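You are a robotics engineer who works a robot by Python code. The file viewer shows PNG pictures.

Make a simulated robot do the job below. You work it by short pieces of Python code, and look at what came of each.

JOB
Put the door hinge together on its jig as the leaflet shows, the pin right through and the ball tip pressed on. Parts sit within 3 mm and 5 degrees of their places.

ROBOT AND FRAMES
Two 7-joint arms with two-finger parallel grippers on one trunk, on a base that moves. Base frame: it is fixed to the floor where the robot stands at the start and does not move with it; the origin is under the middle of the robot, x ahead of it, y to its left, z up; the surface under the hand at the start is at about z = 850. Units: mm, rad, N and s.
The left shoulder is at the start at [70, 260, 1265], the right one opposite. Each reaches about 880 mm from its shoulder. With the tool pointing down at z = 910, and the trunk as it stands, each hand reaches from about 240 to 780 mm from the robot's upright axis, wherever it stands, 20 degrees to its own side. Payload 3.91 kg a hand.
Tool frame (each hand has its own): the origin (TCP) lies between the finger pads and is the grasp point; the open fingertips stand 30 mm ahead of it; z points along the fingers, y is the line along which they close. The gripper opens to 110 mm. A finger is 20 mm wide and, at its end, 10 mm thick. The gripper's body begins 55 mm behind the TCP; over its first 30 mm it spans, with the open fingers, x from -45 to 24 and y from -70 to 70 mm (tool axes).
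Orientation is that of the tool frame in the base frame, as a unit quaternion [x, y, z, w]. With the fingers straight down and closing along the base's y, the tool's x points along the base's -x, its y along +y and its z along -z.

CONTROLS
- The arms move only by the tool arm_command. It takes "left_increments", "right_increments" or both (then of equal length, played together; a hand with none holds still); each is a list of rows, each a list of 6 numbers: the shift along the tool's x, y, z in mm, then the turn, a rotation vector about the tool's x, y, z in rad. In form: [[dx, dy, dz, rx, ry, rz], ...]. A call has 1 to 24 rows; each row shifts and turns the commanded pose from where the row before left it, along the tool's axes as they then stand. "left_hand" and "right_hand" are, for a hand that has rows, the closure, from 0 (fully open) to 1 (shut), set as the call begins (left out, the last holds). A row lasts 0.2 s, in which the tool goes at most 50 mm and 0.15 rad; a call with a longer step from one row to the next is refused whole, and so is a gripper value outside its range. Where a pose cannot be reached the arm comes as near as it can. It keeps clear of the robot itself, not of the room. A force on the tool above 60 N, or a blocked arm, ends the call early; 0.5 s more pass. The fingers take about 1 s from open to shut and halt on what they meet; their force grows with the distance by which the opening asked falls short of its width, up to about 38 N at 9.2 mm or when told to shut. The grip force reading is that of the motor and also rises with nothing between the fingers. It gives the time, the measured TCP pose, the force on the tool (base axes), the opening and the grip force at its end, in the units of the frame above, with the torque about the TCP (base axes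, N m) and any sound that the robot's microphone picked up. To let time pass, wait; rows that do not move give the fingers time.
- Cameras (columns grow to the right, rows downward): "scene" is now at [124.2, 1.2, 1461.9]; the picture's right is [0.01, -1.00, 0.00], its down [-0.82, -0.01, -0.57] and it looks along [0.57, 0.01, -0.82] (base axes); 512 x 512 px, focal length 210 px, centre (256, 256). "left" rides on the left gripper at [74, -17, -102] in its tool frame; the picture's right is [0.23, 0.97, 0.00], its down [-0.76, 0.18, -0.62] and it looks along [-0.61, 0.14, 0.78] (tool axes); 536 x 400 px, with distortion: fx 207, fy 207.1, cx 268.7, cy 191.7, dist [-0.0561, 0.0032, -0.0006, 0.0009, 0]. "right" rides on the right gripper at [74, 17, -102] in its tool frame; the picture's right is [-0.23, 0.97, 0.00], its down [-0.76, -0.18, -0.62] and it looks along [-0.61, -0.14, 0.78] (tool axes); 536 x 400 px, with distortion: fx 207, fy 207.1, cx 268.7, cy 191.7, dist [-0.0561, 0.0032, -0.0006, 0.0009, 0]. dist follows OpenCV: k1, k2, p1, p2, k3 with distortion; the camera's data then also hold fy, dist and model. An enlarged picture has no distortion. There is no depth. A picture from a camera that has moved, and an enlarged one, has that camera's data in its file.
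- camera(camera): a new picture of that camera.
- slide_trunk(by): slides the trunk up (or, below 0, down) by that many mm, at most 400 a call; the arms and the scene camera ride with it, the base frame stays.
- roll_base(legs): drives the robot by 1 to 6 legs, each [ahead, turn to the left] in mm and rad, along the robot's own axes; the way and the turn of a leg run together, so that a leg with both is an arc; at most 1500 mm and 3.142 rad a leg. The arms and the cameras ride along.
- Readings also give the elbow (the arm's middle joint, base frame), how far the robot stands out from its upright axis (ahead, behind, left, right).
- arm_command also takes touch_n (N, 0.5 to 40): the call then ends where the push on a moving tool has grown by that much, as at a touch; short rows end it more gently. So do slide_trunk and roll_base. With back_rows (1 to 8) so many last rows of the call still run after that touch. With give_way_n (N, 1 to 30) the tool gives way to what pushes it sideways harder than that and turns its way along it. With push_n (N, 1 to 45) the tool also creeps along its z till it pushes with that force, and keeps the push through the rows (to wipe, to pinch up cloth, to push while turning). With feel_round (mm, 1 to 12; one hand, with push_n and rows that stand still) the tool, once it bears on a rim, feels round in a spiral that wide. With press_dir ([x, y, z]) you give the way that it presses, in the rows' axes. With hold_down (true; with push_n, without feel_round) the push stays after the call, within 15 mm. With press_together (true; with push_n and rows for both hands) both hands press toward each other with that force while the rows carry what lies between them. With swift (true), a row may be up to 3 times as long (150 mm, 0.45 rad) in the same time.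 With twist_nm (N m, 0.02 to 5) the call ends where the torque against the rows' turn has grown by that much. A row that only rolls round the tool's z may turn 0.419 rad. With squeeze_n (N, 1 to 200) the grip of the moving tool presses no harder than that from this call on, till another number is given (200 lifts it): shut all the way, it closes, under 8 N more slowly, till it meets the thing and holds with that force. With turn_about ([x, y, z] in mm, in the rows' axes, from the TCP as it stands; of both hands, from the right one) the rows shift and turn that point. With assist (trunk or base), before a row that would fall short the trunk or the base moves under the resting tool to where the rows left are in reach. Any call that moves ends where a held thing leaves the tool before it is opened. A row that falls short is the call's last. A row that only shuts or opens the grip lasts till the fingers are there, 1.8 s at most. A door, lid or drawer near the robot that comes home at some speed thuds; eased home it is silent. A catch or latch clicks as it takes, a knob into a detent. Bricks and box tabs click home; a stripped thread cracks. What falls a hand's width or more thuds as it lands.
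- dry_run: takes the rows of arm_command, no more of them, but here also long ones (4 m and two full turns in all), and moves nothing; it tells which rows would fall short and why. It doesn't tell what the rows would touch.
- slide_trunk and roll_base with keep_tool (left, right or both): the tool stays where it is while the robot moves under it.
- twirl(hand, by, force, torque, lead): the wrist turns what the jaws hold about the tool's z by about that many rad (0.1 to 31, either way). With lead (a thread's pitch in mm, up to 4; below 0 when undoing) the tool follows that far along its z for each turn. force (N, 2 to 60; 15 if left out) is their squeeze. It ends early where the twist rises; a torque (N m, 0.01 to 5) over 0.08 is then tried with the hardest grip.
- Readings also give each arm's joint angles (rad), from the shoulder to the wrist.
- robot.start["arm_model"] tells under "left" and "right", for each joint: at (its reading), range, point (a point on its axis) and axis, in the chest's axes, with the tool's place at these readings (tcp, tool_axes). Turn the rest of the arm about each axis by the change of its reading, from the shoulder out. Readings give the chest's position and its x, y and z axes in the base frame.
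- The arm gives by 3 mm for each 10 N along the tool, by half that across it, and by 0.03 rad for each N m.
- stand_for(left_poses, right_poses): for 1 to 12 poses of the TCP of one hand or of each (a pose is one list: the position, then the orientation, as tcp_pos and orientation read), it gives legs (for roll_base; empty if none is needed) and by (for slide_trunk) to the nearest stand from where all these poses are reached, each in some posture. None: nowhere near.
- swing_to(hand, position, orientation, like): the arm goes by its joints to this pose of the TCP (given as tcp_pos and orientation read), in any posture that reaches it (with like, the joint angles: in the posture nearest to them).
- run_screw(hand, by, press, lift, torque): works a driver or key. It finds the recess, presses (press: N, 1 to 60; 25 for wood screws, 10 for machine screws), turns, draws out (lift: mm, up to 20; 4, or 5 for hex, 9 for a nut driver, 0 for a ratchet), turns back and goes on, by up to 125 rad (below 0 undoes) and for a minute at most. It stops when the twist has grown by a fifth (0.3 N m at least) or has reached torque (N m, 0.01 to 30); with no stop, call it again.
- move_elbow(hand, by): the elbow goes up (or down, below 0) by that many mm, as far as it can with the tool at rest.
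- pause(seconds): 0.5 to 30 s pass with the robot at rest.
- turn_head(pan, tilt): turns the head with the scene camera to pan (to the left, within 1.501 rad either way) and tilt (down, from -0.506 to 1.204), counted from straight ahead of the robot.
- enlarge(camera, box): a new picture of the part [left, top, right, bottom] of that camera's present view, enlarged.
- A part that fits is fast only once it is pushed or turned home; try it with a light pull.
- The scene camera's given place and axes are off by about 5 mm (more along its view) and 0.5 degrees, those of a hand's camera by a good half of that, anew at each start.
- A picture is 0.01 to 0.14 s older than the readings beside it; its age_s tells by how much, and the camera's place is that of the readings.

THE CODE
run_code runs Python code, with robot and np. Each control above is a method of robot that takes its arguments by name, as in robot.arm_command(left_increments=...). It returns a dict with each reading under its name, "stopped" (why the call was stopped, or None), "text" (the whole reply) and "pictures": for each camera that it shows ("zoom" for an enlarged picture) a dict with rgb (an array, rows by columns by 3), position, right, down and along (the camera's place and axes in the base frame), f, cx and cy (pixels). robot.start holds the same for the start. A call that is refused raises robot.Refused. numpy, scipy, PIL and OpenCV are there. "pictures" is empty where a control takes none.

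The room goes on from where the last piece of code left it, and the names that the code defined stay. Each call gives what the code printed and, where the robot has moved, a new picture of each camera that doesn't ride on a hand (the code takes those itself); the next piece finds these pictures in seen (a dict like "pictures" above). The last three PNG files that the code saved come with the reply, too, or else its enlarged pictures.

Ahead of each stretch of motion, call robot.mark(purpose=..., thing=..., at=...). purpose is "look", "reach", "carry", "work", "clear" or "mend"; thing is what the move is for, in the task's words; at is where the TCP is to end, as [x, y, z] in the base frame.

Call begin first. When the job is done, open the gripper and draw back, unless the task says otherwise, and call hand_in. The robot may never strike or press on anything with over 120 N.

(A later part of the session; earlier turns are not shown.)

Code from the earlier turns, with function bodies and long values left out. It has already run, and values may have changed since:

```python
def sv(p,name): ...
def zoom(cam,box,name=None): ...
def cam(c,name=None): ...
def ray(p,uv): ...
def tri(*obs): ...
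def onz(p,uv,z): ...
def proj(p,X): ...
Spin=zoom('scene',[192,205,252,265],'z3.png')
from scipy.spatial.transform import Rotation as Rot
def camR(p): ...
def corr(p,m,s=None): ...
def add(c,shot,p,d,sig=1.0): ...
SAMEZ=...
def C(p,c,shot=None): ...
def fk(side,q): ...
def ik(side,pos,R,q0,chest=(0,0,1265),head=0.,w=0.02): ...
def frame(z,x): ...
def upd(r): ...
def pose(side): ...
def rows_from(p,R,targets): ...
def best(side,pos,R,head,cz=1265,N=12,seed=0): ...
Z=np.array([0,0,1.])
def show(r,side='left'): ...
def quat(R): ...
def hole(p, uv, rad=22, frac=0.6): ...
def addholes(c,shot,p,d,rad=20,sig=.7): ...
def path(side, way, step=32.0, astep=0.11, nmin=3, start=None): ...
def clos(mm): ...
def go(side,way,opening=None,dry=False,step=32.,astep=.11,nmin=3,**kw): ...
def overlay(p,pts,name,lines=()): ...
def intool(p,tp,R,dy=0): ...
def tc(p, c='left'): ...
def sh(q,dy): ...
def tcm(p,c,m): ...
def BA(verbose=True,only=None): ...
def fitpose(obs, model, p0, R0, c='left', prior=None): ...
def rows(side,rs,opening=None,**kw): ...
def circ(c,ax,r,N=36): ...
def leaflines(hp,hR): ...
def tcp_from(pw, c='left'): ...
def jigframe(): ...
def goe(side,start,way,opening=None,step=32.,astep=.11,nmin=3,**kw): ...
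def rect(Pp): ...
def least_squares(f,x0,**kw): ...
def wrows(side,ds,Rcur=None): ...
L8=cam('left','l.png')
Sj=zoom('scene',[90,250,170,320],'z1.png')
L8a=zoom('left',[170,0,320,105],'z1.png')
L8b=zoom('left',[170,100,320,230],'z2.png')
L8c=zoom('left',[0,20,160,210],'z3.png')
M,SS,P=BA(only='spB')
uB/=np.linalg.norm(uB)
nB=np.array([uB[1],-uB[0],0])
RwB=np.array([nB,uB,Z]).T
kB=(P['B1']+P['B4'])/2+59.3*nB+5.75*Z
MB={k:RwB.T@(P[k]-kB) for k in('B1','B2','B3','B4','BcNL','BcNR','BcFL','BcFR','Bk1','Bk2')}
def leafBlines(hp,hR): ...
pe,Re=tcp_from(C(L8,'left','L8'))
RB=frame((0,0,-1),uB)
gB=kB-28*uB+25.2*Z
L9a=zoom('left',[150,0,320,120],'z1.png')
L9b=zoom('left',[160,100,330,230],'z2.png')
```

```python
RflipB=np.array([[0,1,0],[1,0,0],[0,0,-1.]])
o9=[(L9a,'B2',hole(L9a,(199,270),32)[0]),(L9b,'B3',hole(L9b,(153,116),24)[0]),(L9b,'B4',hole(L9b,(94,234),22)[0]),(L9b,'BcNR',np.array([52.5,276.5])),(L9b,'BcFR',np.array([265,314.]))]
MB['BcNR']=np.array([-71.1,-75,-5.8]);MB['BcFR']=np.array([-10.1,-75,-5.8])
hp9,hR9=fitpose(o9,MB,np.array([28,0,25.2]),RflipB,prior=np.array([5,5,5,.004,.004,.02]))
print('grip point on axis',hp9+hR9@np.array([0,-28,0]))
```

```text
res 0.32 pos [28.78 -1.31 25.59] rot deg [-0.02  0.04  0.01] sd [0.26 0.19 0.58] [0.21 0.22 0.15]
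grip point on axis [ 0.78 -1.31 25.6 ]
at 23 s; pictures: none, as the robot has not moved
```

```python
r=rows('left',[[0.6,-1.2,0.4,0,0,0],[0]*6,[0]*6,[0]*6],opening=0)
L10a=zoom('left',[150,0,320,120]); L10b=zoom('left',[160,100,330,230])
robot.mark(purpose='carry',thing='two-knuckle hinge leaf',at=[443,375,925])
r=rows('left',[[0,0,-4,0,0,0],[0,0,-9,0,0,0],[0,-1,-9,0,0,0],[0,-2,-5,0,0,0]])
L11a=zoom('left',[150,0,320,120],'z1.png'); L11b=zoom('left',[160,100,330,230],'z2.png')
def fitB(a,b):
    o=[(a,'B2',hole(a,(210,272),36)[0]),(b,'B3',hole(b,(160,117),27)[0]),(b,'B4',hole(b,(100,235),25)[0])]
    print([x[2] for x in o]); return o
o10=fitB(L10a,L10b); o11=fitB(L11a,L11b)
```

```text
t 23.4 stopped None
left [662.6, 302.3, 897.7] [0.727, 0.686, 0.0, 0.0] F [2.5, -0.3, 2.8] T [0.05, 0.01, -0.07] open 18.6 38.0 q [1.59, 0.288, -2.257, 0.869, -1.028, 0.435, 0.641] chest [0.6, 0.2, 1265.6]
  > left joints allow a turn about the tool's z of: [3.84, -2.793]
t 25.3 stopped None
left [661.2, 301.8, 923.5] [0.728, 0.686, 0.0, -0.002] F [1.4, 0.4, -0.9] T [0.08, 0.02, -0.05] open 18.3 37.8 q [1.646, 0.318, -2.229, 0.953, -1.072, 0.41, 0.656] chest [0.8, 0.4, 1265.6]
  > left joints allow a turn about the tool's z of: [3.84, -2.618]
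[array([200.8, 276.7]), array([155.28, 120.13]), array([ 96.51, 237.04])]
[array([226.14, 276.78]), array([157.96, 118.19]), array([101.25, 227.85])]
at 25 s; pictures: scene, z1.png, z2.png
```

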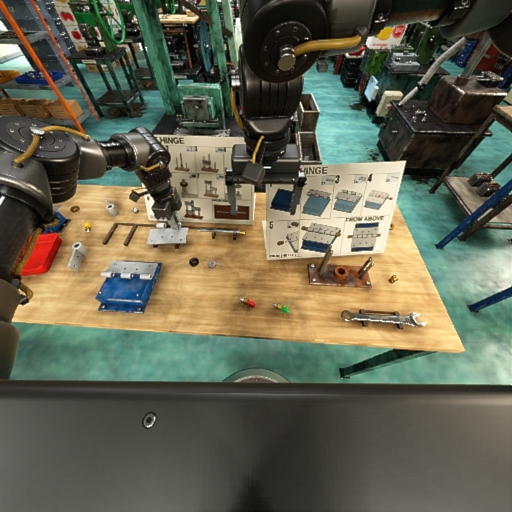

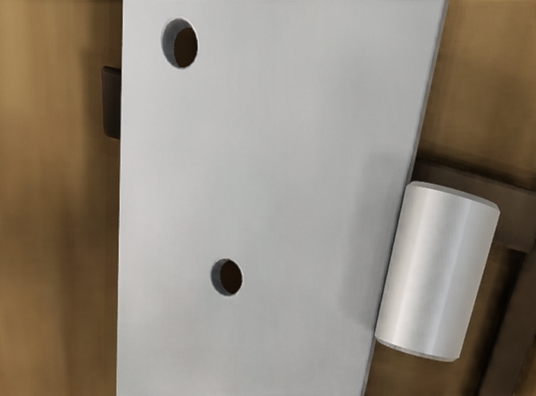

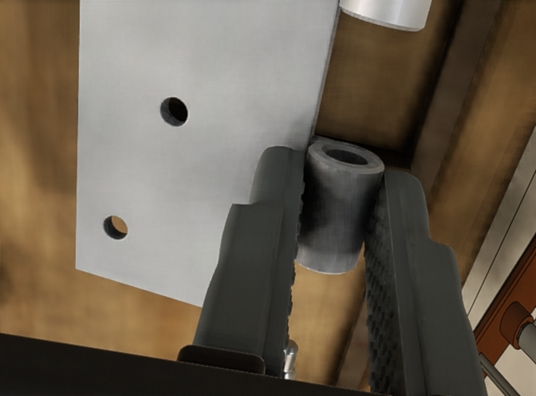

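```python
o11=[(L11a,'B1',hole(L11a,(180,43),38)[0]),(L11a,'B2',hole(L11a,(226,277),28)[0]),(L11b,'B3',hole(L11b,(174,111),22)[0]),(L11b,'B4',hole(L11b,(115,227),20)[0]),(L11b,'BcNR',np.array([76,269.])),(L11b,'Bk3',np.array([346,156.]))]
MB['Bk3']=np.array([0,-15.3,0])
hp,hR=fitpose(o11,MB,np.array([28,0,25.2]),RflipB)
p,R=pose('left')
for k in ('B1','B4','BcNL','BcNR'): print(k,p+R@(hp+hR@MB[k]))
print('axis',hp+hR@np.array([0,-28,0]))
overlay(tcm(L11b,'left',M['left']),[],'z1.png',leafBlines(hp,hR))
s=zoom('scene',[140,205,195,260],'z2.png')
```

```text
res 0.79 pos [27.15 -0.57 30.23] rot deg [-11.77  -7.43  -0.63] sd [0.37 0.26 0.85] [0.88 0.38 0.19]
B1 [608.67 386.77 868.73]
B4 [601.74 273.82 883.1 ]
BcNL [598.23 405.03 863.83]
BcNR [589.09 256.44 883.02]
axis [-0.61 -0.64 26.6 ]
at 25 s; pictures: z1.png, z2.png
```

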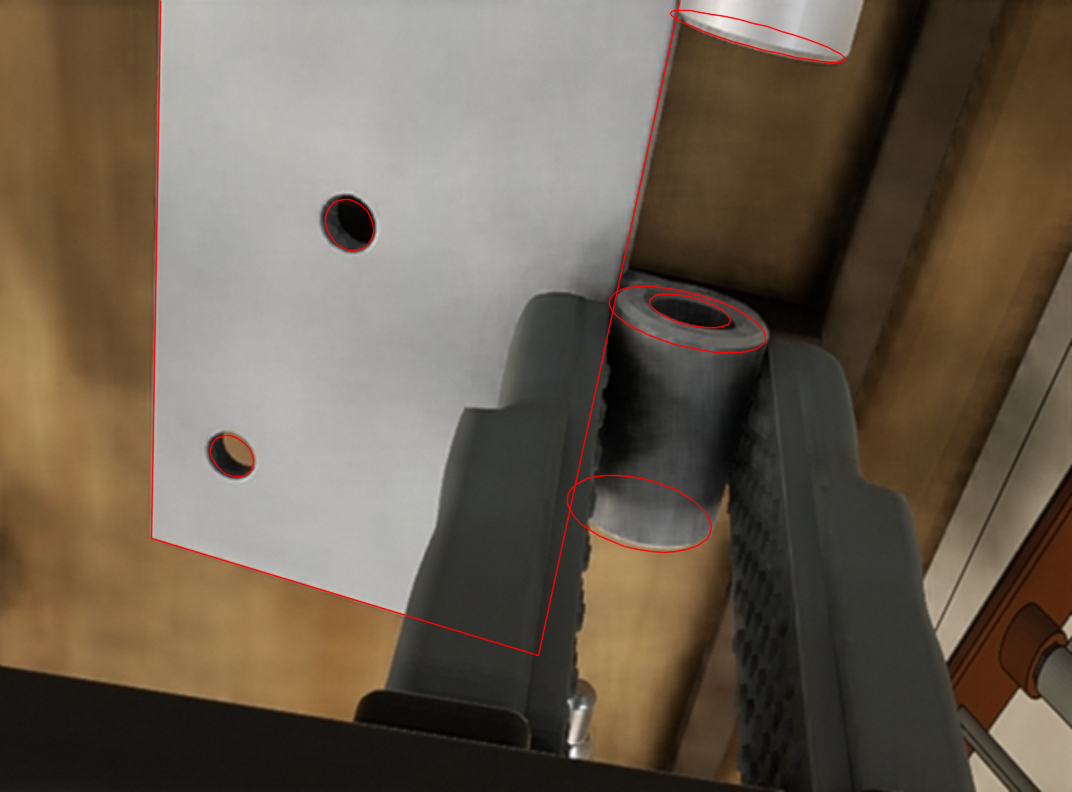

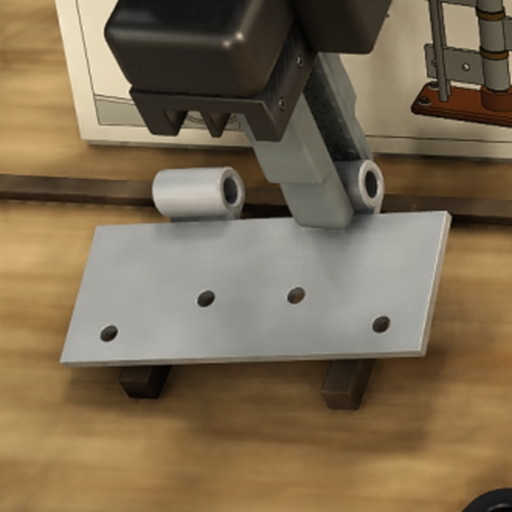

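```python
robot.mark(purpose='mend',thing='two-knuckle hinge leaf',at=[663,302,898])
r=rows('left',[[0,2,5,0,0,0],[0,1,7,0,0,0],[0,0,6,0,0,0],[0,0,4,0,0,0],[0,0,2,0,0,0],[0,0,1.5,0,0,0],[0,0,1,0,0,0]],touch_n=9)
L12a=zoom('left',[150,0,320,120],'z1.png'); L12b=zoom('left',[160,100,330,230],'z2.png')
```

```text
t 27.3 stopped None
left [662.8, 301.3, 896.7] [0.727, 0.686, -0.002, -0.003] F [2.3, -0.9, 0.7] T [-0.03, 0.22, -0.01] open 18.6 38.3 q [1.588, 0.288, -2.244, 0.869, -1.044, 0.431, 0.634] chest [0.8, 0.3, 1265.6]
  > left joints allow a turn about the tool's z of: [3.84, -2.793]
at 27 s; pictures: scene, z1.png, z2.png
```

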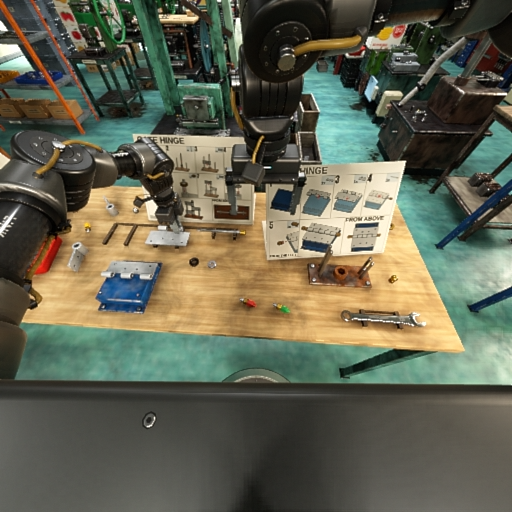

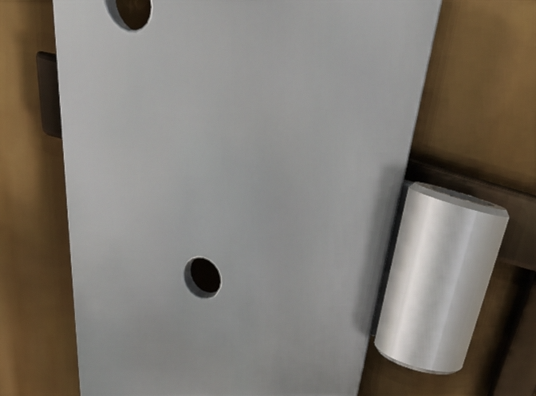

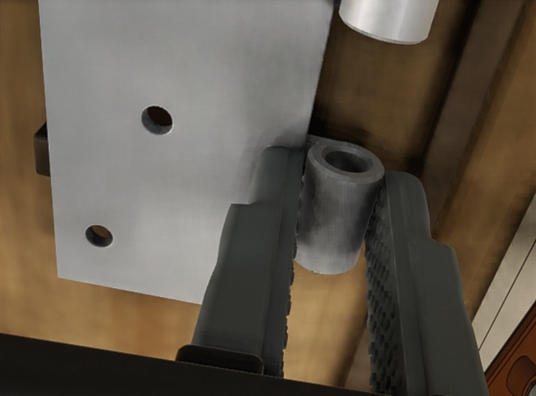

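```python
o12=[(L12a,'B2',hole(L12a,(203,277),32)[0]),(L12b,'B3',hole(L12b,(157,120),24)[0]),(L12b,'B4',hole(L12b,(99,236),22)[0]),(L12b,'BcNR',np.array([58.5,277.5])),(L12b,'Bk3',np.array([346,160.]))]
hp,hR=fitpose(o12,MB,np.array([28,0,25.2]),RflipB,prior=np.array([5,5,5,.01,.01,.02]))
c8=C(L8b,'left','L8'); print('rail',[RwB.T@(onz(c8,q,862)-kB) for q in[(89,78),(72,92),(71,125),(90,129)]], 'bar',[RwB.T@(onz(c8,q,856)-kB) for q in[(400,130),(430,130)]])
p,R=pose('left'); kBn=p+R@hp; print(kBn,kB)
al=np.radians(2.85)
def gripB(k,Rw,h=0):
    zt_=Rw@np.array([np.sin(al),0,-np.cos(al)]); Rg=frame(zt_,Rw[:,1])
    return k+Rw@np.array([-30.85,-20,-9.0+h])-30*zt_,Rg
g2,Rg=gripB(kB+[-0.5,0,0],RwB); print(g2)
robot.mark(purpose='mend',thing='two-knuckle hinge leaf',at=[float(a) for a in g2])
r=rows('left',[[0]*6,[0,0,-2,0,0,0],[0,0,-8,0,0,0],[1,-1,-8,0,0,0]],opening=32)
r=go('left',[(g2+22*Z,Rg)],step=10,opening=93)
L13a=zoom('left',[170,0,340,120],'z1.png'); L13b=zoom('left',[170,90,360,230],'z2.png')
```

```text
res 0.49 pos [27.7  -0.44 25.15] rot deg [-0.59  0.7   0.03] sd [0.27 0.17 0.67] [0.45 0.4  0.16]
rail [array([-72.72, -28.8 ,  -9.76]), array([-77.6 , -34.21,  -9.76]), array([-78.23, -44.86,  -9.76]), array([-72.68, -44.85,  -9.76])] bar [array([ 19.72, -25.84, -15.76]), array([ 28.83, -23.65, -15.76])]
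[663.79 329.02 871.59] [665.13 329.64 871.76]
[631.18 311.56 892.72]
t 29.2 stopped None
left [660.8, 303.9, 914.9] [0.727, 0.687, 0.0, 0.0] F [1.2, -0.1, 0.7] T [-0.02, 0.01, -0.02] open 32.6 0.1 q [1.606, 0.318, -2.175, 0.895, -1.107, 0.382, 0.606] chest [0.6, 0.5, 1267.2]
  > left joints allow a turn about the tool's z of: [3.84, -2.618]
t 30.7 stopped None
left [632.4, 310.1, 915.7] [0.727, 0.687, 0.016, 0.017] F [0.4, 0.4, 0.8] T [0.04, 0.0, 0.03] open 93.1 0.1 q [1.63, 0.463, -2.1, 1.185, -1.084, 0.202, 0.712] chest [0.8, 0.3, 1267.2]
  > left joints allow a turn about the tool's z of: [3.84, -2.443]
at 31 s; pictures: scene, z1.png, z2.png
```

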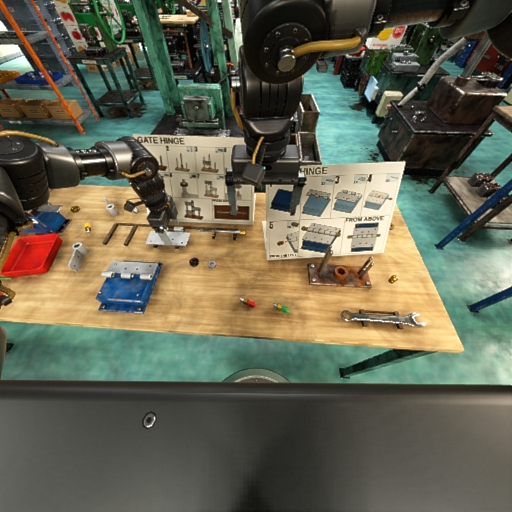

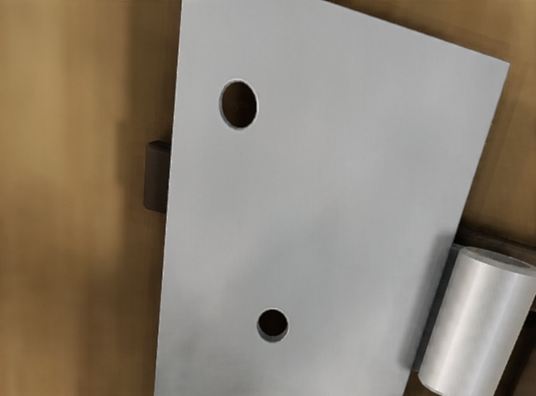

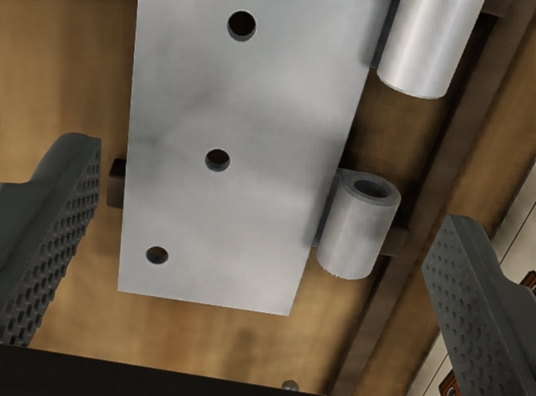

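```python
MB['BcFL']=np.array([-10.1,75,-5.8])
o13=[(L13a,'B1',hole(L13a,(239,104),36)[0]),(L13a,'B2',hole(L13a,(273,325),26)[0]),(L13b,'B3',hole(L13b,(217,160),20)[0]),(L13b,'B4',hole(L13b,(157,256),18)[0]),(L13b,'BcNR',np.array([118.5,290.5])),(L13b,'BcFR',np.array([289,316.])),(L13a,'BcFL',np.array([509,63.])),(L13b,'Bk3',np.array([371,188.]))]
p,R=pose('left')
hp,hR=fitpose(o13,MB,R.T@(kB-p),R.T@RwB,prior=np.array([5,5,5,.005,.005,.02]))
kn=p+R@hp; Rn=R@hR; yaw=np.arctan2(Rn[0,1],Rn[1,1]); print(kn,np.degrees(yaw))
Rw2=Rot.from_euler('z',-yaw).as_matrix()
g2,Rg=gripB(kn,Rw2); print(g2)
r=go('left',[(g2,Rg)],step=8,touch_n=4)
L14a=zoom('left',[170,0,350,120],'z1.png'); L14b=zoom('left',[170,90,360,230],'z2.png')
```

```text
res 0.55 pos [20.57 27.98 44.67] rot deg [-0.16  0.03 -0.31] sd [0.11 0.1  0.3 ] [0.25 0.2  0.09]
[663.54 328.93 872.38] 3.0367843384835043
[630.19 310.67 893.34]
t 32.2 stopped None
left [629.5, 311.0, 891.3] [0.727, 0.686, 0.02, 0.019] F [0.9, -0.9, 0.1] T [0.0, 0.02, 0.0] open 93.1 0.0 q [1.587, 0.466, -2.098, 1.18, -1.049, 0.168, 0.71] chest [0.8, 0.4, 1267.2]
  > left joints allow a turn about the tool's z of: [3.84, -2.443]
at 32 s; pictures: scene, z1.png, z2.png
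```

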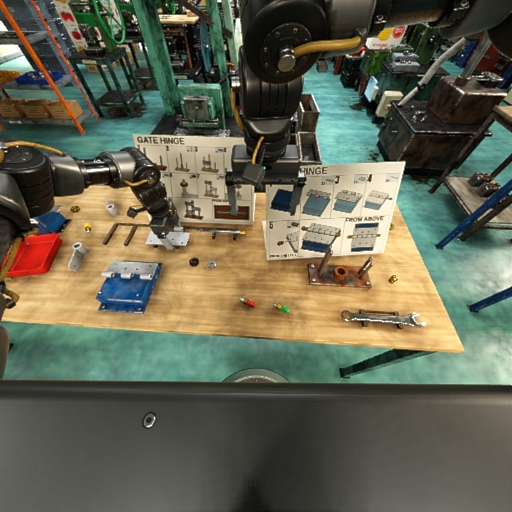

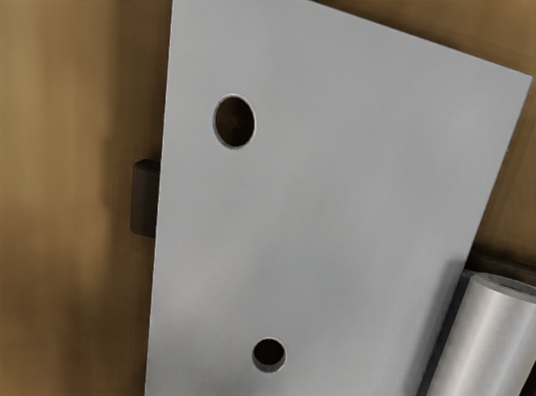

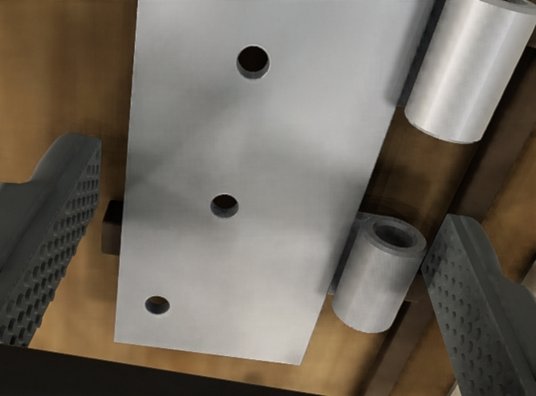

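```python
def obsB(a,b,d=(0,0)):
    return [(a,'B1',hole(a,(234,121),40)[0]),(a,'B2',hole(a,(269,355),28)[0]),(b,'B3',hole(b,(224,206),22)[0]),(b,'B4',hole(b,(157,305),19)[0])]
o14=obsB(L14a,L14b)+[(L14b,'BcNR',np.array([114,342.])),(L14b,'BcFR',np.array([301,364.])),(L14a,'BcFL',np.array([532,76.])),(L14b,'Bk3',np.array([393,235.]))]
p,R=pose('left')
hp,hR=fitpose(o14,MB,R.T@(kn-p),R.T@Rw2,prior=np.array([5,5,5,.005,.005,.02]))
for nm,v in(('near tip',(0,-40.25,30)),('far tip',(0,40.25,30))): print(nm,hR.T@(np.array(v)-hp))
print([x[2] for x in o14])
```

```text
res 0.48 pos [19.5  32.01 22.15] rot deg [-0.04  0.16  0.11] sd [0.1  0.09 0.25] [0.24 0.18 0.08]
near tip [-71.79 -19.27 -11.77]
far tip [  8.59 -19.53  -7.39]
[array([233.56, 122.03]), array([268.27, 355.  ]), array([224.14, 205.54]), array([156.86, 304.62]), array([114., 342.]), array([301., 364.]), array([532.,  76.]), array([393., 235.])]
at 32 s; pictures: none, as the robot has not moved
```

```python
r=rows('left',[[0,0.7,-0.5,0,0,0],[0]*6,[0]*6,[0]*6],opening=0)
L15a=zoom('left',[170,0,350,120]); L15b=zoom('left',[170,90,360,230])
robot.mark(purpose='carry',thing='two-knuckle hinge leaf',at=[412,384,922])
r=rows('left',wrows('left',[3*Z,7*Z,7*Z,3*Z]))
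L16a=zoom('left',[170,0,350,120],'z1.png'); L16b=zoom('left',[170,90,360,230],'z2.png')
print([x[2] for x in obsB(L15a,L15b)]); print([x[2] for x in obsB(L16a,L16b)])
```

```text
t 33.6 stopped None
left [629.4, 310.7, 893.1] [0.727, 0.687, 0.019, 0.018] F [-1.7, -0.5, 2.0] T [-0.08, -0.13, -0.01] open 82.0 38.3 q [1.587, 0.463, -2.098, 1.173, -1.051, 0.173, 0.707] chest [0.6, 0.4, 1267.2]
  > left joints allow a turn about the tool's z of: [3.84, -2.443]
t 34.7 stopped None
left [631.5, 311.3, 912.0] [0.726, 0.687, 0.017, 0.02] F [0.0, 0.0, -3.1] T [-0.09, 0.03, 0.0] open 82.0 37.6 q [1.623, 0.476, -2.084, 1.201, -1.084, 0.182, 0.714] chest [0.9, 0.6, 1265.8]
  > left joints allow a turn about the tool's z of: [3.84, -2.443]
[array([228.99, 119.24]), array([263.87, 352.21]), array([220.14, 202.89]), array([152.73, 301.96])]
[array([229.05, 119.24]), array([263.91, 352.08]), array([220.35, 202.9 ]), array([152.82, 302.06])]
at 35 s; pictures: scene, z1.png, z2.png
```

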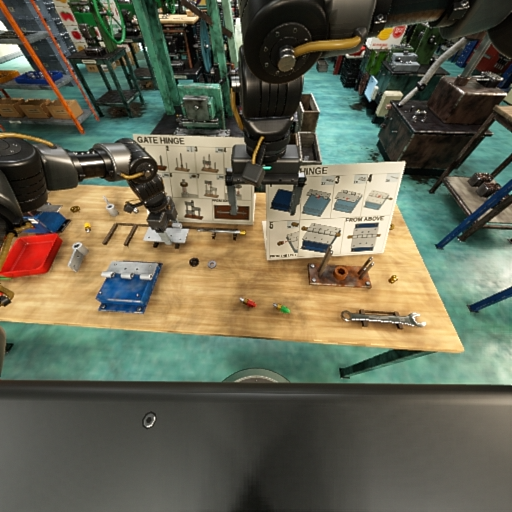

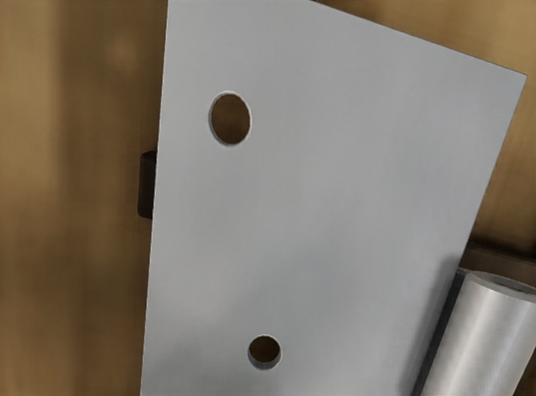

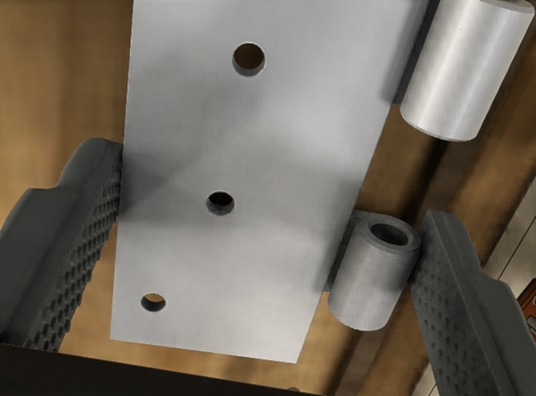

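```python
o16=obsB(L16a,L16b)+[(L16b,'BcNR',np.array([110,339.])),(L16b,'BcFR',np.array([297,362.])),(L16a,'BcFL',np.array([526.5,74.])),(L16b,'Bk3',np.array([389,233.]))]
hp,hR=fitpose(o16,MB,hp,hR,prior=np.array([5,5,5,.02,.02,.02]))
for nm,v in(('near tip',(0,-40.25,30)),('far tip',(0,40.25,30))): print(nm,hR.T@(np.array(v)-hp))
u,n=jigframe(); RJ=np.array([n,u,Z]).T
kJ=(P['sNL']+P['sNR'])/2+59.3*n; kJ[2]=899.5; print(kJ)
Rt=RJ@hR.T; tB=kJ-Rt@hp; print(tB)
p,R=pose('left')
r=go('left',[(p+[-25,8,32],R),(tB+[55,-16,32],Rt),(tB+23*Z,Rt)],step=24)
L17=cam('left','l.png')
```

```text
res 0.43 pos [19.52 30.89 22.65] rot deg [-0.13  0.08  0.18] sd [0.1  0.1  0.32] [0.43 0.24 0.08]
near tip [-70.67 -19.52 -11.02]
far tip [  9.72 -19.53  -6.83]
yaw from u, v 3.3041610391028056 3.3015659226623733 99.6322539437149
[444.18 402.58 899.5 ]
[411.08 384.98 920.54]
t 38.5 stopped None
left [412.5, 383.7, 944.5] [0.726, 0.687, 0.02, 0.018] F [-0.3, 0.7, -5.1] T [-0.1, 0.0, -0.03] open 82.0 37.7 q [1.766, 1.035, -2.079, 2.166, -1.208, -0.15, 1.028] chest [0.8, 1.1, 1264.8]
  > left joints allow a turn about the tool's z of: [4.014, -1.92]
at 39 s; pictures: scene, l.png
```

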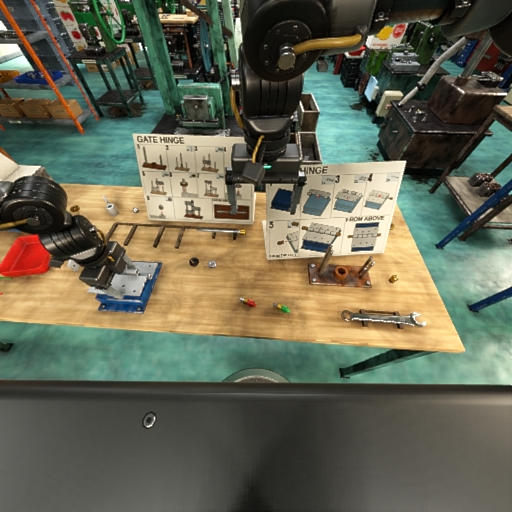

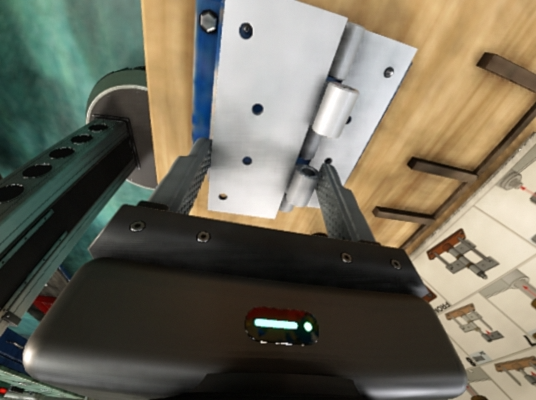

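```python
L17a=zoom('left',[170,0,350,120],'z1.png'); L17b=zoom('left',[170,90,360,230],'z2.png'); L17c=zoom('left',[310,15,430,135],'z3.png')
print([x[2] for x in obsB(L17a,L17b)])
```

```text
[array([228.71, 119.2 ]), array([263.77, 352.42]), array([219.96, 203.21]), array([152.69, 302.15])]
at 39 s; pictures: z1.png, z2.png, z3.png
```

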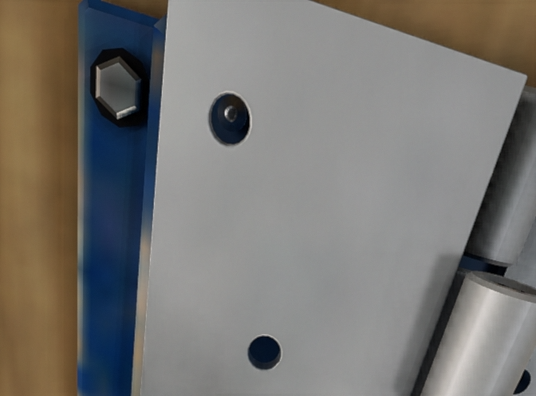

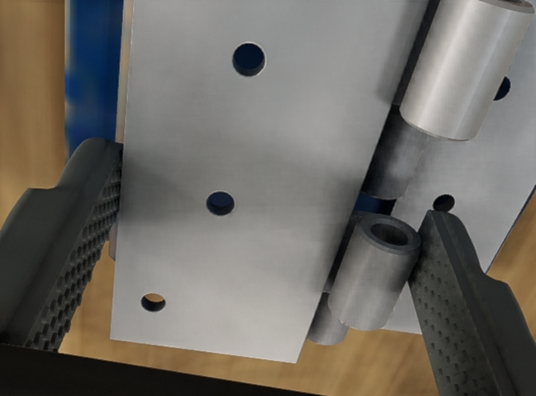

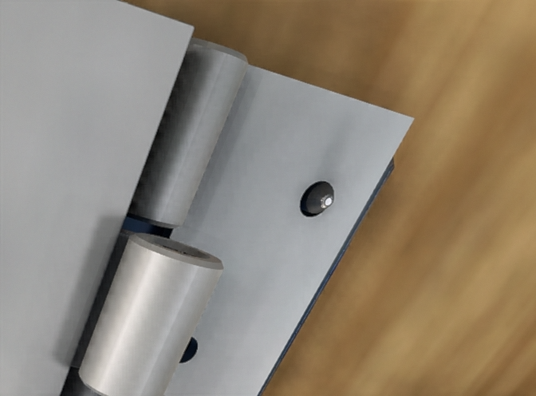

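```python
add('left','L17',L17a,dict(sNL=(230.5,114),bNL=(115,87)))
add('left','L17',L17c,dict(sFL=(327,201),JAcL=(413,118)))
add('left','L17',L17b,dict(JA3=(444,202.5)),1.5)
add('scene','S8',Sj,dict(JA2=(225.5,150.5),JA3=(300.5,154.5),JAcL=(137,102),JAcR=(431,117),sNL=(64,301),sNR=(307,317),sFL=(161,119),sFR=(384,132),JAk1=(144,188),JAk2=(266,194),JAk3=(390,201)),1.3)
add('left','L8',L8c,dict(JAcR=(149,170)),1.5)
SAMEZ.append(['JA3','JAcL','JAcR'])
M,SS,P=BA(only='sJ')
u,n=jigframe(); RJ=np.array([n,u,Z]).T
hp,hR=fitpose(o16,MB,hp,hR,prior=np.array([5,5,5,.02,.02,.02]))
pe,Re=tcp_from(C(L17,'left','L17')); print(pe,pose('left')[0])
for k,s_ in(('B1','sNL'),('B4','sNR')): print(k, RJ.T@(pe+Re@(hp+hR@MB[k])-P[s_]))
print('leaf tilt',np.degrees(Rot.from_matrix(RJ.T@Re@hR).as_rotvec()))
kJ=(P['sNL']+P['sNR'])/2+59.3*n; kJ[2]=899.5
for k in('JAcL','JAcR','JA3'): print(k,RJ.T@(P[k]-kJ))
print('B axis',RJ.T@(pe+Re@hp-kJ))
```

```text
rms 0.4904432779956458 fing [0.38 0.59 0.24]
scene [-2.85 -6.16 -4.57] [-0.14  0.32  0.1 ]
left [ 1.23 -1.   -6.64] [-0.01  0.01 -0.22]
right [-0.42 -0.44 -3.48] [-0.03  0.   -0.26]
L0 [ 0.37  1.17 -0.09] [-0.01 -0.01  0.06]
L1 [-0.24 -0.23 -0.22] [ 0.02  0.01 -0.06]
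L17 [ 0.23 -1.42  0.51] [ 0.01  0.01 -0.02]
L2 [-0.03  1.03 -1.03] [-0.01 -0.03  0.  ]
L3 [-0.03 -0.15 -0.07] [ 0. -0.  0.]
L5 [-0.02 -0.08  0.32] [-0.02  0.01 -0.  ]
L6 [-0.6  -0.7   0.15] [ 0.02 -0.   -0.01]
L8 [-0.3  -0.07  0.16] [-0.01 -0.    0.  ]
R0 [-0.05 -0.05 -0.1 ] [-0.    0.   -0.02]
S0 [-0.02 -0.1  -0.08] [-0.01 -0.    0.01]
S8 [-0.06 -0.05  0.02] [ 0.    0.01 -0.01]
JA3 [469.41 382.18 895.2 ] [0.62 0.57 1.11]
JAcL [499.62 474.17 895.25] [0.65 0.4  1.12]
JAcR [493.22 324.21 895.1 ] [0.77 0.6  1.1 ]
sFL [487.53 457.01 898.75] [0.44 0.34 0.98]
sFR [481.07 343.23 898.8 ] [0.44 0.36 0.97]
sNL [387.88 462.67 898.79] [0.46 0.42 0.98]
sNR [381.42 348.89 898.74] [0.46 0.42 0.99]
yaw from u, v 3.2516856725430263 3.2492710107040015 99.81129134529813
res 0.43 pos [19.8  30.83 22.29] rot deg [ 0.02 -0.03 -0.05] sd [0.1  0.1  0.32] [0.43 0.24 0.08]
[411.35 383.66 945.07] [412.5 383.7 944.5]
B1 [ 0.5  -0.67 20.28]
B4 [ 0.63 -0.78 19.7 ]
leaf tilt [0.27 0.01 0.07]
JAcL [51.61 74.8  -4.25]
JAcR [ 53.72 -75.28  -4.4 ]
JA3 [ 26.67 -18.75  -4.3 ]
B axis [ 0.56 -0.68 24.99]
at 39 s; pictures: none, as the robot has not moved
```

```python
z0=pose('left')[0][2]
r=rows('left',wrows('left',[-0.4*n+0.65*u-2*Z,-3*Z,-3*Z,-3*Z,-3*Z,-3*Z,-2.5*Z,-2*Z,-1.5*Z,-1*Z,-1*Z,-1*Z]),touch_n=6)
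print('down by',z0-pose('left')[0][2])
L18a=zoom('left',[170,0,350,120],'z1.png'); L18b=zoom('left',[170,90,360,230],'z2.png'); L18c=zoom('left',[310,15,450,135],'z3.png')
```

```text
t 41.3 stopped stopped in row 12 (left hand): the force on the tool changed by as much as was asked; the commanded pose now lies on the row's line, as far along as the tool got
left [410.9, 384.1, 922.6] [0.726, 0.687, 0.02, 0.018] F [0.0, 0.1, -4.1] T [-0.11, -0.02, 0.01] open 82.0 38.0 q [1.71, 1.026, -2.101, 2.133, -1.155, -0.199, 0.995] chest [0.1, 1.1, 1266.3]
  > left joints allow a turn about the tool's z of: [4.014, -1.92]
  > stopped in row 12 (left hand): the force on the tool changed by as much as was asked; the commanded pose now lies on the row's line, as far along as the tool got
down by 21.899999999999977
at 41 s; pictures: scene, z1.png, z2.png, z3.png
```

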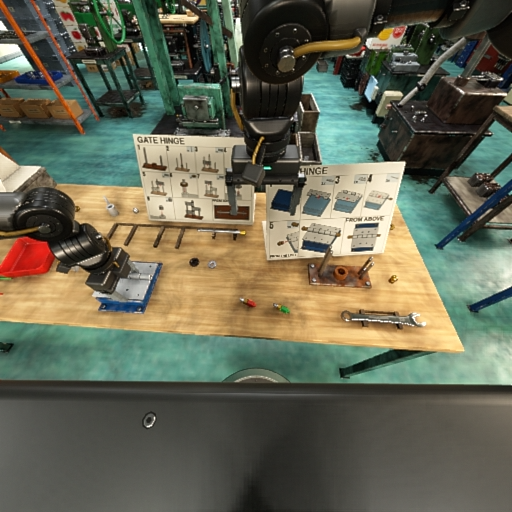

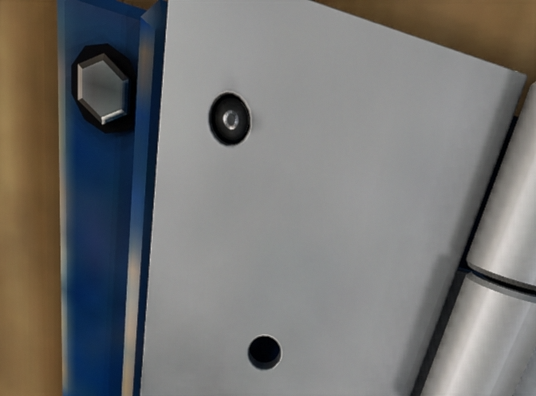

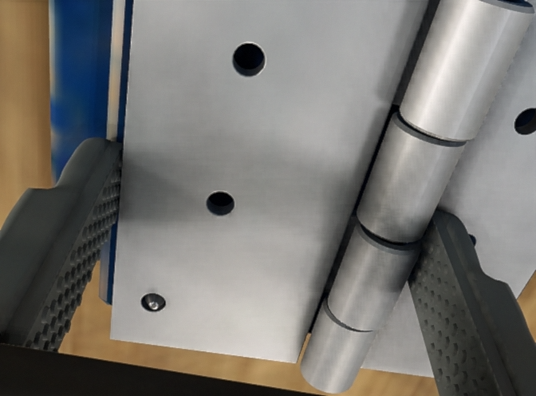

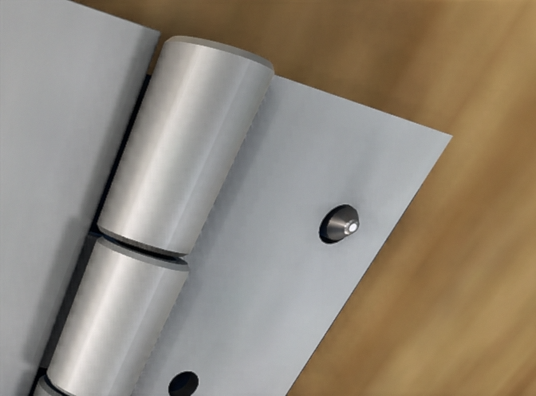

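```python
print('pin pick',best('left',(648,108,899),frame((0,0,-1),u),0,N=6))
print('pin start',best('left',(432,195,923),frame((0,0,-1),u),0,N=6))
print('right push')
for head in (0,.15,.3):
  for a in (45,60):
    for cu in (1,-1):
        z=u*np.sin(np.radians(a))-Z*np.cos(np.radians(a)); R_=frame(z,Z*cu)
        print(head,a,cu,best('right',np.array([438.6,306,900])-30*z-10*R_[:,0]*cu,R_,head,N=8))
print('ball pick')
ballc=P['ball'].copy(); print(ballc)
for head in (-.5,-.7):
  for az in (0,-30,-60):
    for a,cu in ((45,1),(40,1)):
        h=np.array([np.cos(np.radians(az)),np.sin(np.radians(az)),0]); z=h*np.sin(np.radians(a))-Z*np.cos(np.radians(a))
        print(head,az,a,cu,best('left',ballc-20*z,frame(z,Z*cu),head,N=6))
```

```text
pin pick (np.float64(0.3329003618015558), array([ 1.55, -0.04, -2.14,  0.79, -1.13,  0.37,  0.86]), array([ 446.47,  218.4 , 1241.36]))
pin start (np.float64(0.4002277218110488), array([ 1.73,  0.44, -2.14,  2.08, -1.07, -0.11,  1.51]), array([ 421.24,  397.99, 1304.95]))
right push
0 45 1 (np.float64(0.15498480221011804), array([ 1.28, -0.25, -1.78,  1.28, -0.56, -0.18, -1.73]), array([ 412.24, -138.61, 1155.05]))
0 45 -1 (np.float64(0.17100824781909296), array([ 1.14, -0.23, -1.55,  1.25, -0.72, -0.28,  1.23]), array([ 397.89, -143.73, 1113.56]))
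0 60 1 (np.float64(0.2716255091152964), array([ 1.13, -0.13, -1.77,  1.33, -0.26, -0.15, -1.94]), array([ 402.3 , -181.24, 1099.57]))
0 60 -1 (np.float64(0.2845632506664243), array([ 0.99, -0.12, -1.54,  1.32, -0.44, -0.2 ,  1.01]), array([ 380.97, -185.43, 1060.69]))
0.15 45 1 (np.float64(0.33650928927999413), array([ 1.28, -0.06, -1.76,  1.46, -0.55, -0.3 , -1.65]), array([ 454.45, -139.09, 1153.37]))
0.15 45 -1 (np.float64(0.35278907438806745), array([ 1.14, -0.05, -1.53,  1.44, -0.71, -0.38,  1.32]), array([ 438.72, -147.09, 1107.59]))
0.15 60 1 (np.float64(0.4481216382453088), array([ 1.13,  0.05, -1.76,  1.5 , -0.21, -0.27, -1.91]), array([ 442.44, -183.54, 1096.89]))
0.15 60 -1 (np.float64(0.45976558800291845), array([ 1.04,  0.06, -1.62,  1.49, -0.32, -0.29,  1.13]), array([ 429.28, -189.46, 1071.06]))
0.3 45 1 (np.float64(0.515595753870656), array([ 1.29,  0.11, -1.76,  1.62, -0.53, -0.41, -1.58]), array([ 494.02, -133.18, 1153.65]))
0.3 45 -1 (np.float64(0.5321923232927767), array([ 1.14,  0.13, -1.54,  1.61, -0.68, -0.47,  1.42]), array([ 479.32, -143.73, 1108.86]))
0.3 60 1 (np.float64(0.623622354428597), array([ 1.12,  0.22, -1.76,  1.65, -0.16, -0.38, -1.9 ]), array([ 480.23, -180.16, 1095.9 ]))
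0.3 60 -1 (np.float64(0.6337865481762742), array([ 0.93,  0.23, -1.47,  1.64, -0.35, -0.41,  1.07]), array([ 450.83, -192.84, 1044.6 ]))
ball pick
[ 459.5  -444.91  868.68]
-0.5 0 45 1 None
-0.5 0 40 1 None
-0.5 -30 45 1 (np.float64(0.09139755376630737), array([ 0.97, -0.31, -1.37,  0.96, -0.42, -1.26, -1.38]), array([ 373.62,  -72.6 , 1071.45]))
-0.5 -30 40 1 (np.float64(0.06586259679860346), array([ 0.97, -0.34, -1.25,  0.91, -0.52, -1.25, -1.39]), array([ 368.48,  -78.93, 1075.42]))
-0.5 -60 45 1 (np.float64(0.27825766298672344), array([ 1.14, -0.12, -1.6 ,  1.16, -0.57, -0.78, -1.36]), array([ 444.73,  -34.97, 1108.78]))
-0.5 -60 40 1 (np.float64(0.23393533178312903), array([ 1.17, -0.17, -1.57,  1.08, -0.71, -0.72, -1.29]), array([ 438.52,  -50.27, 1122.44]))
-0.7 0 45 1 (np.float64(0.09627717969125382), array([ 0.93, -0.31, -1.22,  0.83, -0.12, -1.66, -1.29]), array([ 350.29, -140.29, 1062.88]))
-0.7 0 40 1 (np.float64(0.10303970203300572), array([ 0.91, -0.3 , -1.11,  0.85, -0.14, -1.65, -1.33]), array([ 352.36, -137.29, 1059.9 ]))
-0.7 -30 45 1 (np.float64(0.3462905085617483), array([ 0.88, -0.06, -1.24,  1.26, -0.37, -1.46, -1.42]), array([ 416.01,  -76.2 , 1034.56]))
-0.7 -30 40 1 (np.float64(0.31634138891440017), array([ 0.85, -0.09, -1.09,  1.23, -0.45, -1.47, -1.48]), array([ 404.25,  -78.56, 1027.39]))
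-0.7 -60 45 1 (np.float64(0.5351302388795552), array([ 1.13,  0.13, -1.56,  1.41, -0.64, -0.92, -1.2 ]), array([ 496.25,  -52.56, 1104.78]))
-0.7 -60 40 1 (np.float64(0.49519054958023545), array([ 1.18,  0.09, -1.56,  1.35, -0.81, -0.84, -1.07]), array([ 492.65,  -69.35, 1122.04]))
at 41 s; pictures: none, as the robot has not moved
```

```python
cP=C(Spin,'scene','S0'); zp_=P['pT'][2]; up=P['pT']-P['pH']; up[2]=0; up/=np.linalg.norm(up); np_=np.array([up[1],-up[0],0]); RwP=np.array([np_,up,Z]).T
print(P['pT'],P['pH'],np.degrees(np.arctan2(up[0],up[1])))
for nm,q in [('tip',(43,213)),('shoulder',(69,214)),('head face',(410,233)),('head end',(459,235)),('sup1 l',(168,230)),('sup1 r',(191,231)),('sup2 l',(352,241)),('sup2 r',(376,242)),('shaft top',(270,213)),('shaft bot',(269,236)),('head top',(433,213)),('head bot',(432,254)),('tip top',(56,206)),('tip bot',(56,220))]:
    print(nm,RwP.T@(onz(cP,q,zp_)-P['pT']))
```

```text
[654.63 227.98 875.39] [643.87  54.   875.53] 3.537422955224886
tip [-0.45 -1.06  0.  ]
shoulder [ -0.2  -12.57   0.  ]
head face [  -0.29 -163.13    0.  ]
head end [   0.12 -184.55    0.  ]
sup1 l [ -6.23 -57.64   0.  ]
sup1 r [ -6.07 -67.75   0.  ]
sup2 l [  -6.68 -138.51    0.  ]
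sup2 r [  -6.49 -148.98    0.  ]
shaft top [   6.78 -100.46    0.  ]
shaft bot [  -6.45 -102.11    0.  ]
head top [  11.98 -171.91    0.  ]
head bot [ -11.51 -173.96    0.  ]
tip top [ 4.01 -5.83  0.  ]
tip bot [-4.06 -7.66  0.  ]
at 41 s; pictures: none, as the robot has not moved
```

```python
p,R=pose('left')
robot.mark(purpose='clear',thing='two-knuckle hinge leaf',at=[float(a) for a in p+30*Z])
r=rows('left',[[0]*6,[0]*6,[0,0,-2,0,0,0],[0,0,-10,0,0,0],[0,0,-14,0,0,0]],opening=92)
L19=cam('left','l.png'); L19a=zoom('left',[170,0,430,150]); L19b=zoom('left',[170,90,400,240],'z2.png')
RP=frame((0,0,-1),up); gP=P['pT']-120*up+23*Z
robot.mark(purpose='reach',thing='hinge pin',at=[float(a) for a in gP])
p,R=pose('left')
r=go('left',[(p+[25,-30,18],R),(gP+[-35,35,62],RP),(gP+30*Z,RP)],step=34,opening=32)
L20=cam('left','z3.png')
Sj2=zoom('scene',[90,250,170,320],'z1.png')
```

```text
t 43.0 stopped None
left [408.3, 383.4, 950.0] [0.726, 0.687, 0.02, 0.018] F [-0.3, 0.1, 0.6] T [0.01, -0.04, 0.0] open 91.7 0.1 q [1.77, 1.044, -2.075, 2.178, -1.215, -0.15, 1.033] chest [-0.2, 0.6, 1266.4]
  > left joints allow a turn about the tool's z of: [4.014, -1.92]
t 46.4 stopped None
left [646.1, 108.9, 926.3] [0.73, 0.684, 0.001, 0.001] F [0.6, 0.6, -0.3] T [0.0, 0.01, -0.01] open 31.8 0.1 q [1.595, -0.014, -2.084, 0.846, -1.187, 0.347, 0.859] chest [0.3, 0.6, 1266.9]
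  > left joints allow a turn about the tool's z of: [4.189, -2.443]
at 46 s; pictures: scene, z2.png, z3.png, z1.png
```

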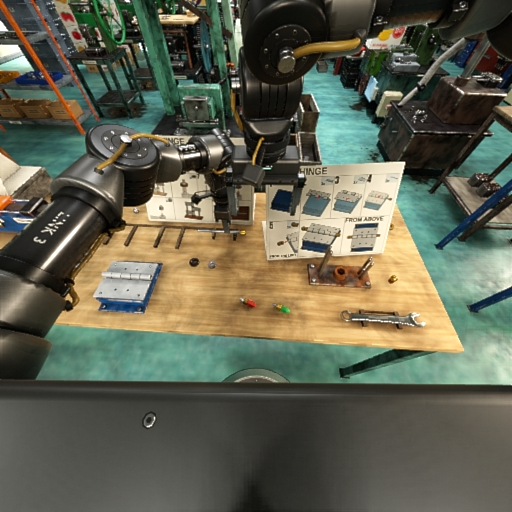

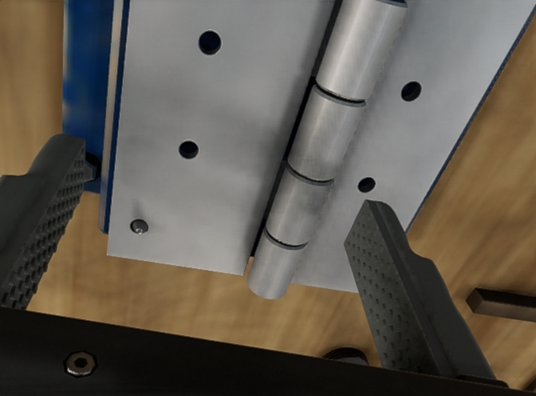

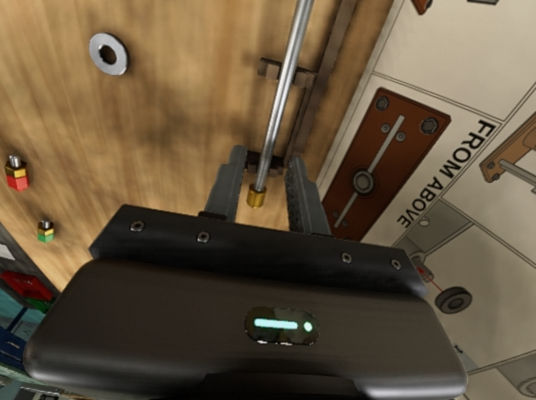

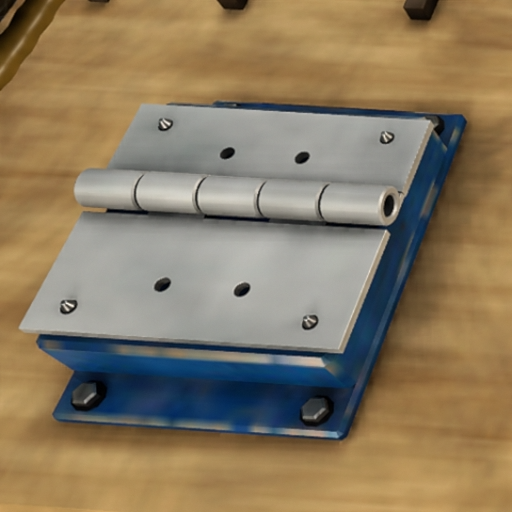

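```python
L20a=zoom('left',[215,0,365,110],'z1.png'); L20b=zoom('left',[200,110,330,215],'z2.png')
def pinlines(tip,ax):
    ax=np.array(ax); ln=[]
    for s_,r_ in((0,2),(-1.5,3),(-12,3),(-13.5,4.9),(-40,4.9),(-70,4.9),(-100,4.9),(-130,4.9),(-163,4.9),(-163,8.85),(-183,8.85)): ln.append(circ(tip+s_*ax,ax,r_))
    return ln
overlay(C(zoom('left',[170,0,370,215]),'left'),[],'z3.png',pinlines(P['pT'],up))
```

```text
at 46 s; pictures: z1.png, z2.png, z3.png
```

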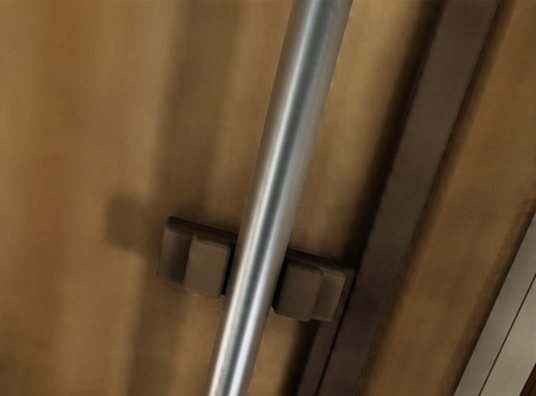

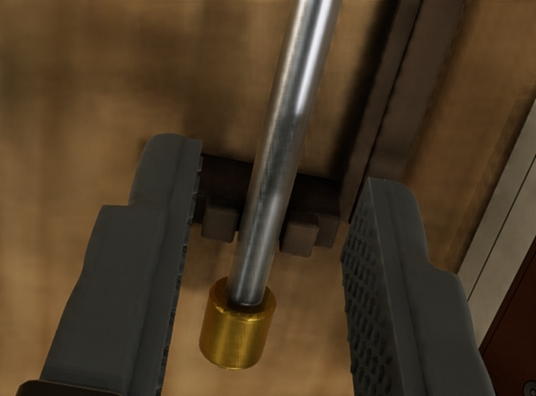

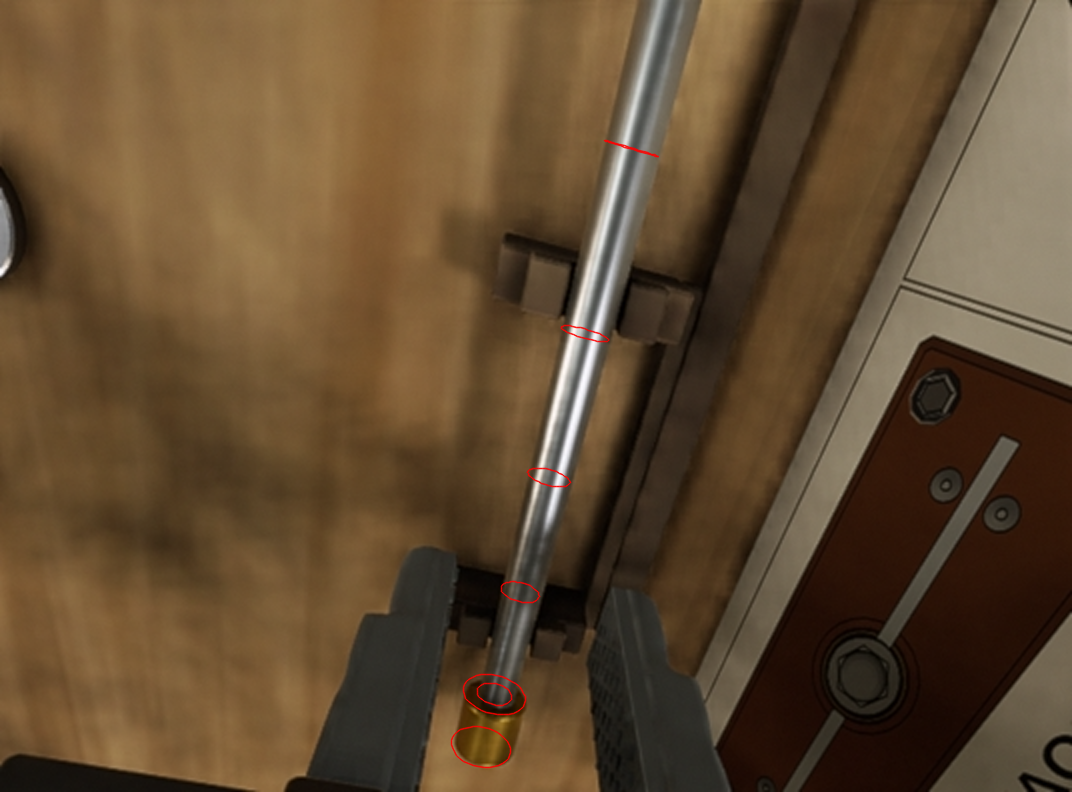

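```python
pe,Re=tcp_from(C(L20,'left')); p,R=pose('left'); print(pe,p)
p0=(pe+p)/2
r=goe('left',(p0,R),[(gP+[0.2,0,-0.5],RP)],step=10,touch_n=5,opening=22)
L21=cam('left'); L21a=zoom('left',[170,0,370,215])
overlay(C(L21a,'left'),[],'z1.png',pinlines(P['pT'],up))
pe,Re=tcp_from(C(L21,'left')); print(pe,Re.T@(P['pT']-120*up-pe))
```

```text
[646.85 106.59 928.06] [646.1 108.9 926.3]
t 48.2 stopped None
left [647.9, 108.2, 898.4] [0.729, 0.684, -0.002, -0.003] F [0.3, -0.2, 0.4] T [0.0, -0.01, 0.0] open 21.8 0.1 q [1.536, -0.047, -2.121, 0.756, -1.155, 0.367, 0.824] chest [0.8, -0.1, 1267.4]
  > left joints allow a turn about the tool's z of: [4.189, -2.618]
[647.69 107.02 898.8 ] [ 1.12 -0.41 23.42]
at 48 s; pictures: scene, z1.png
```

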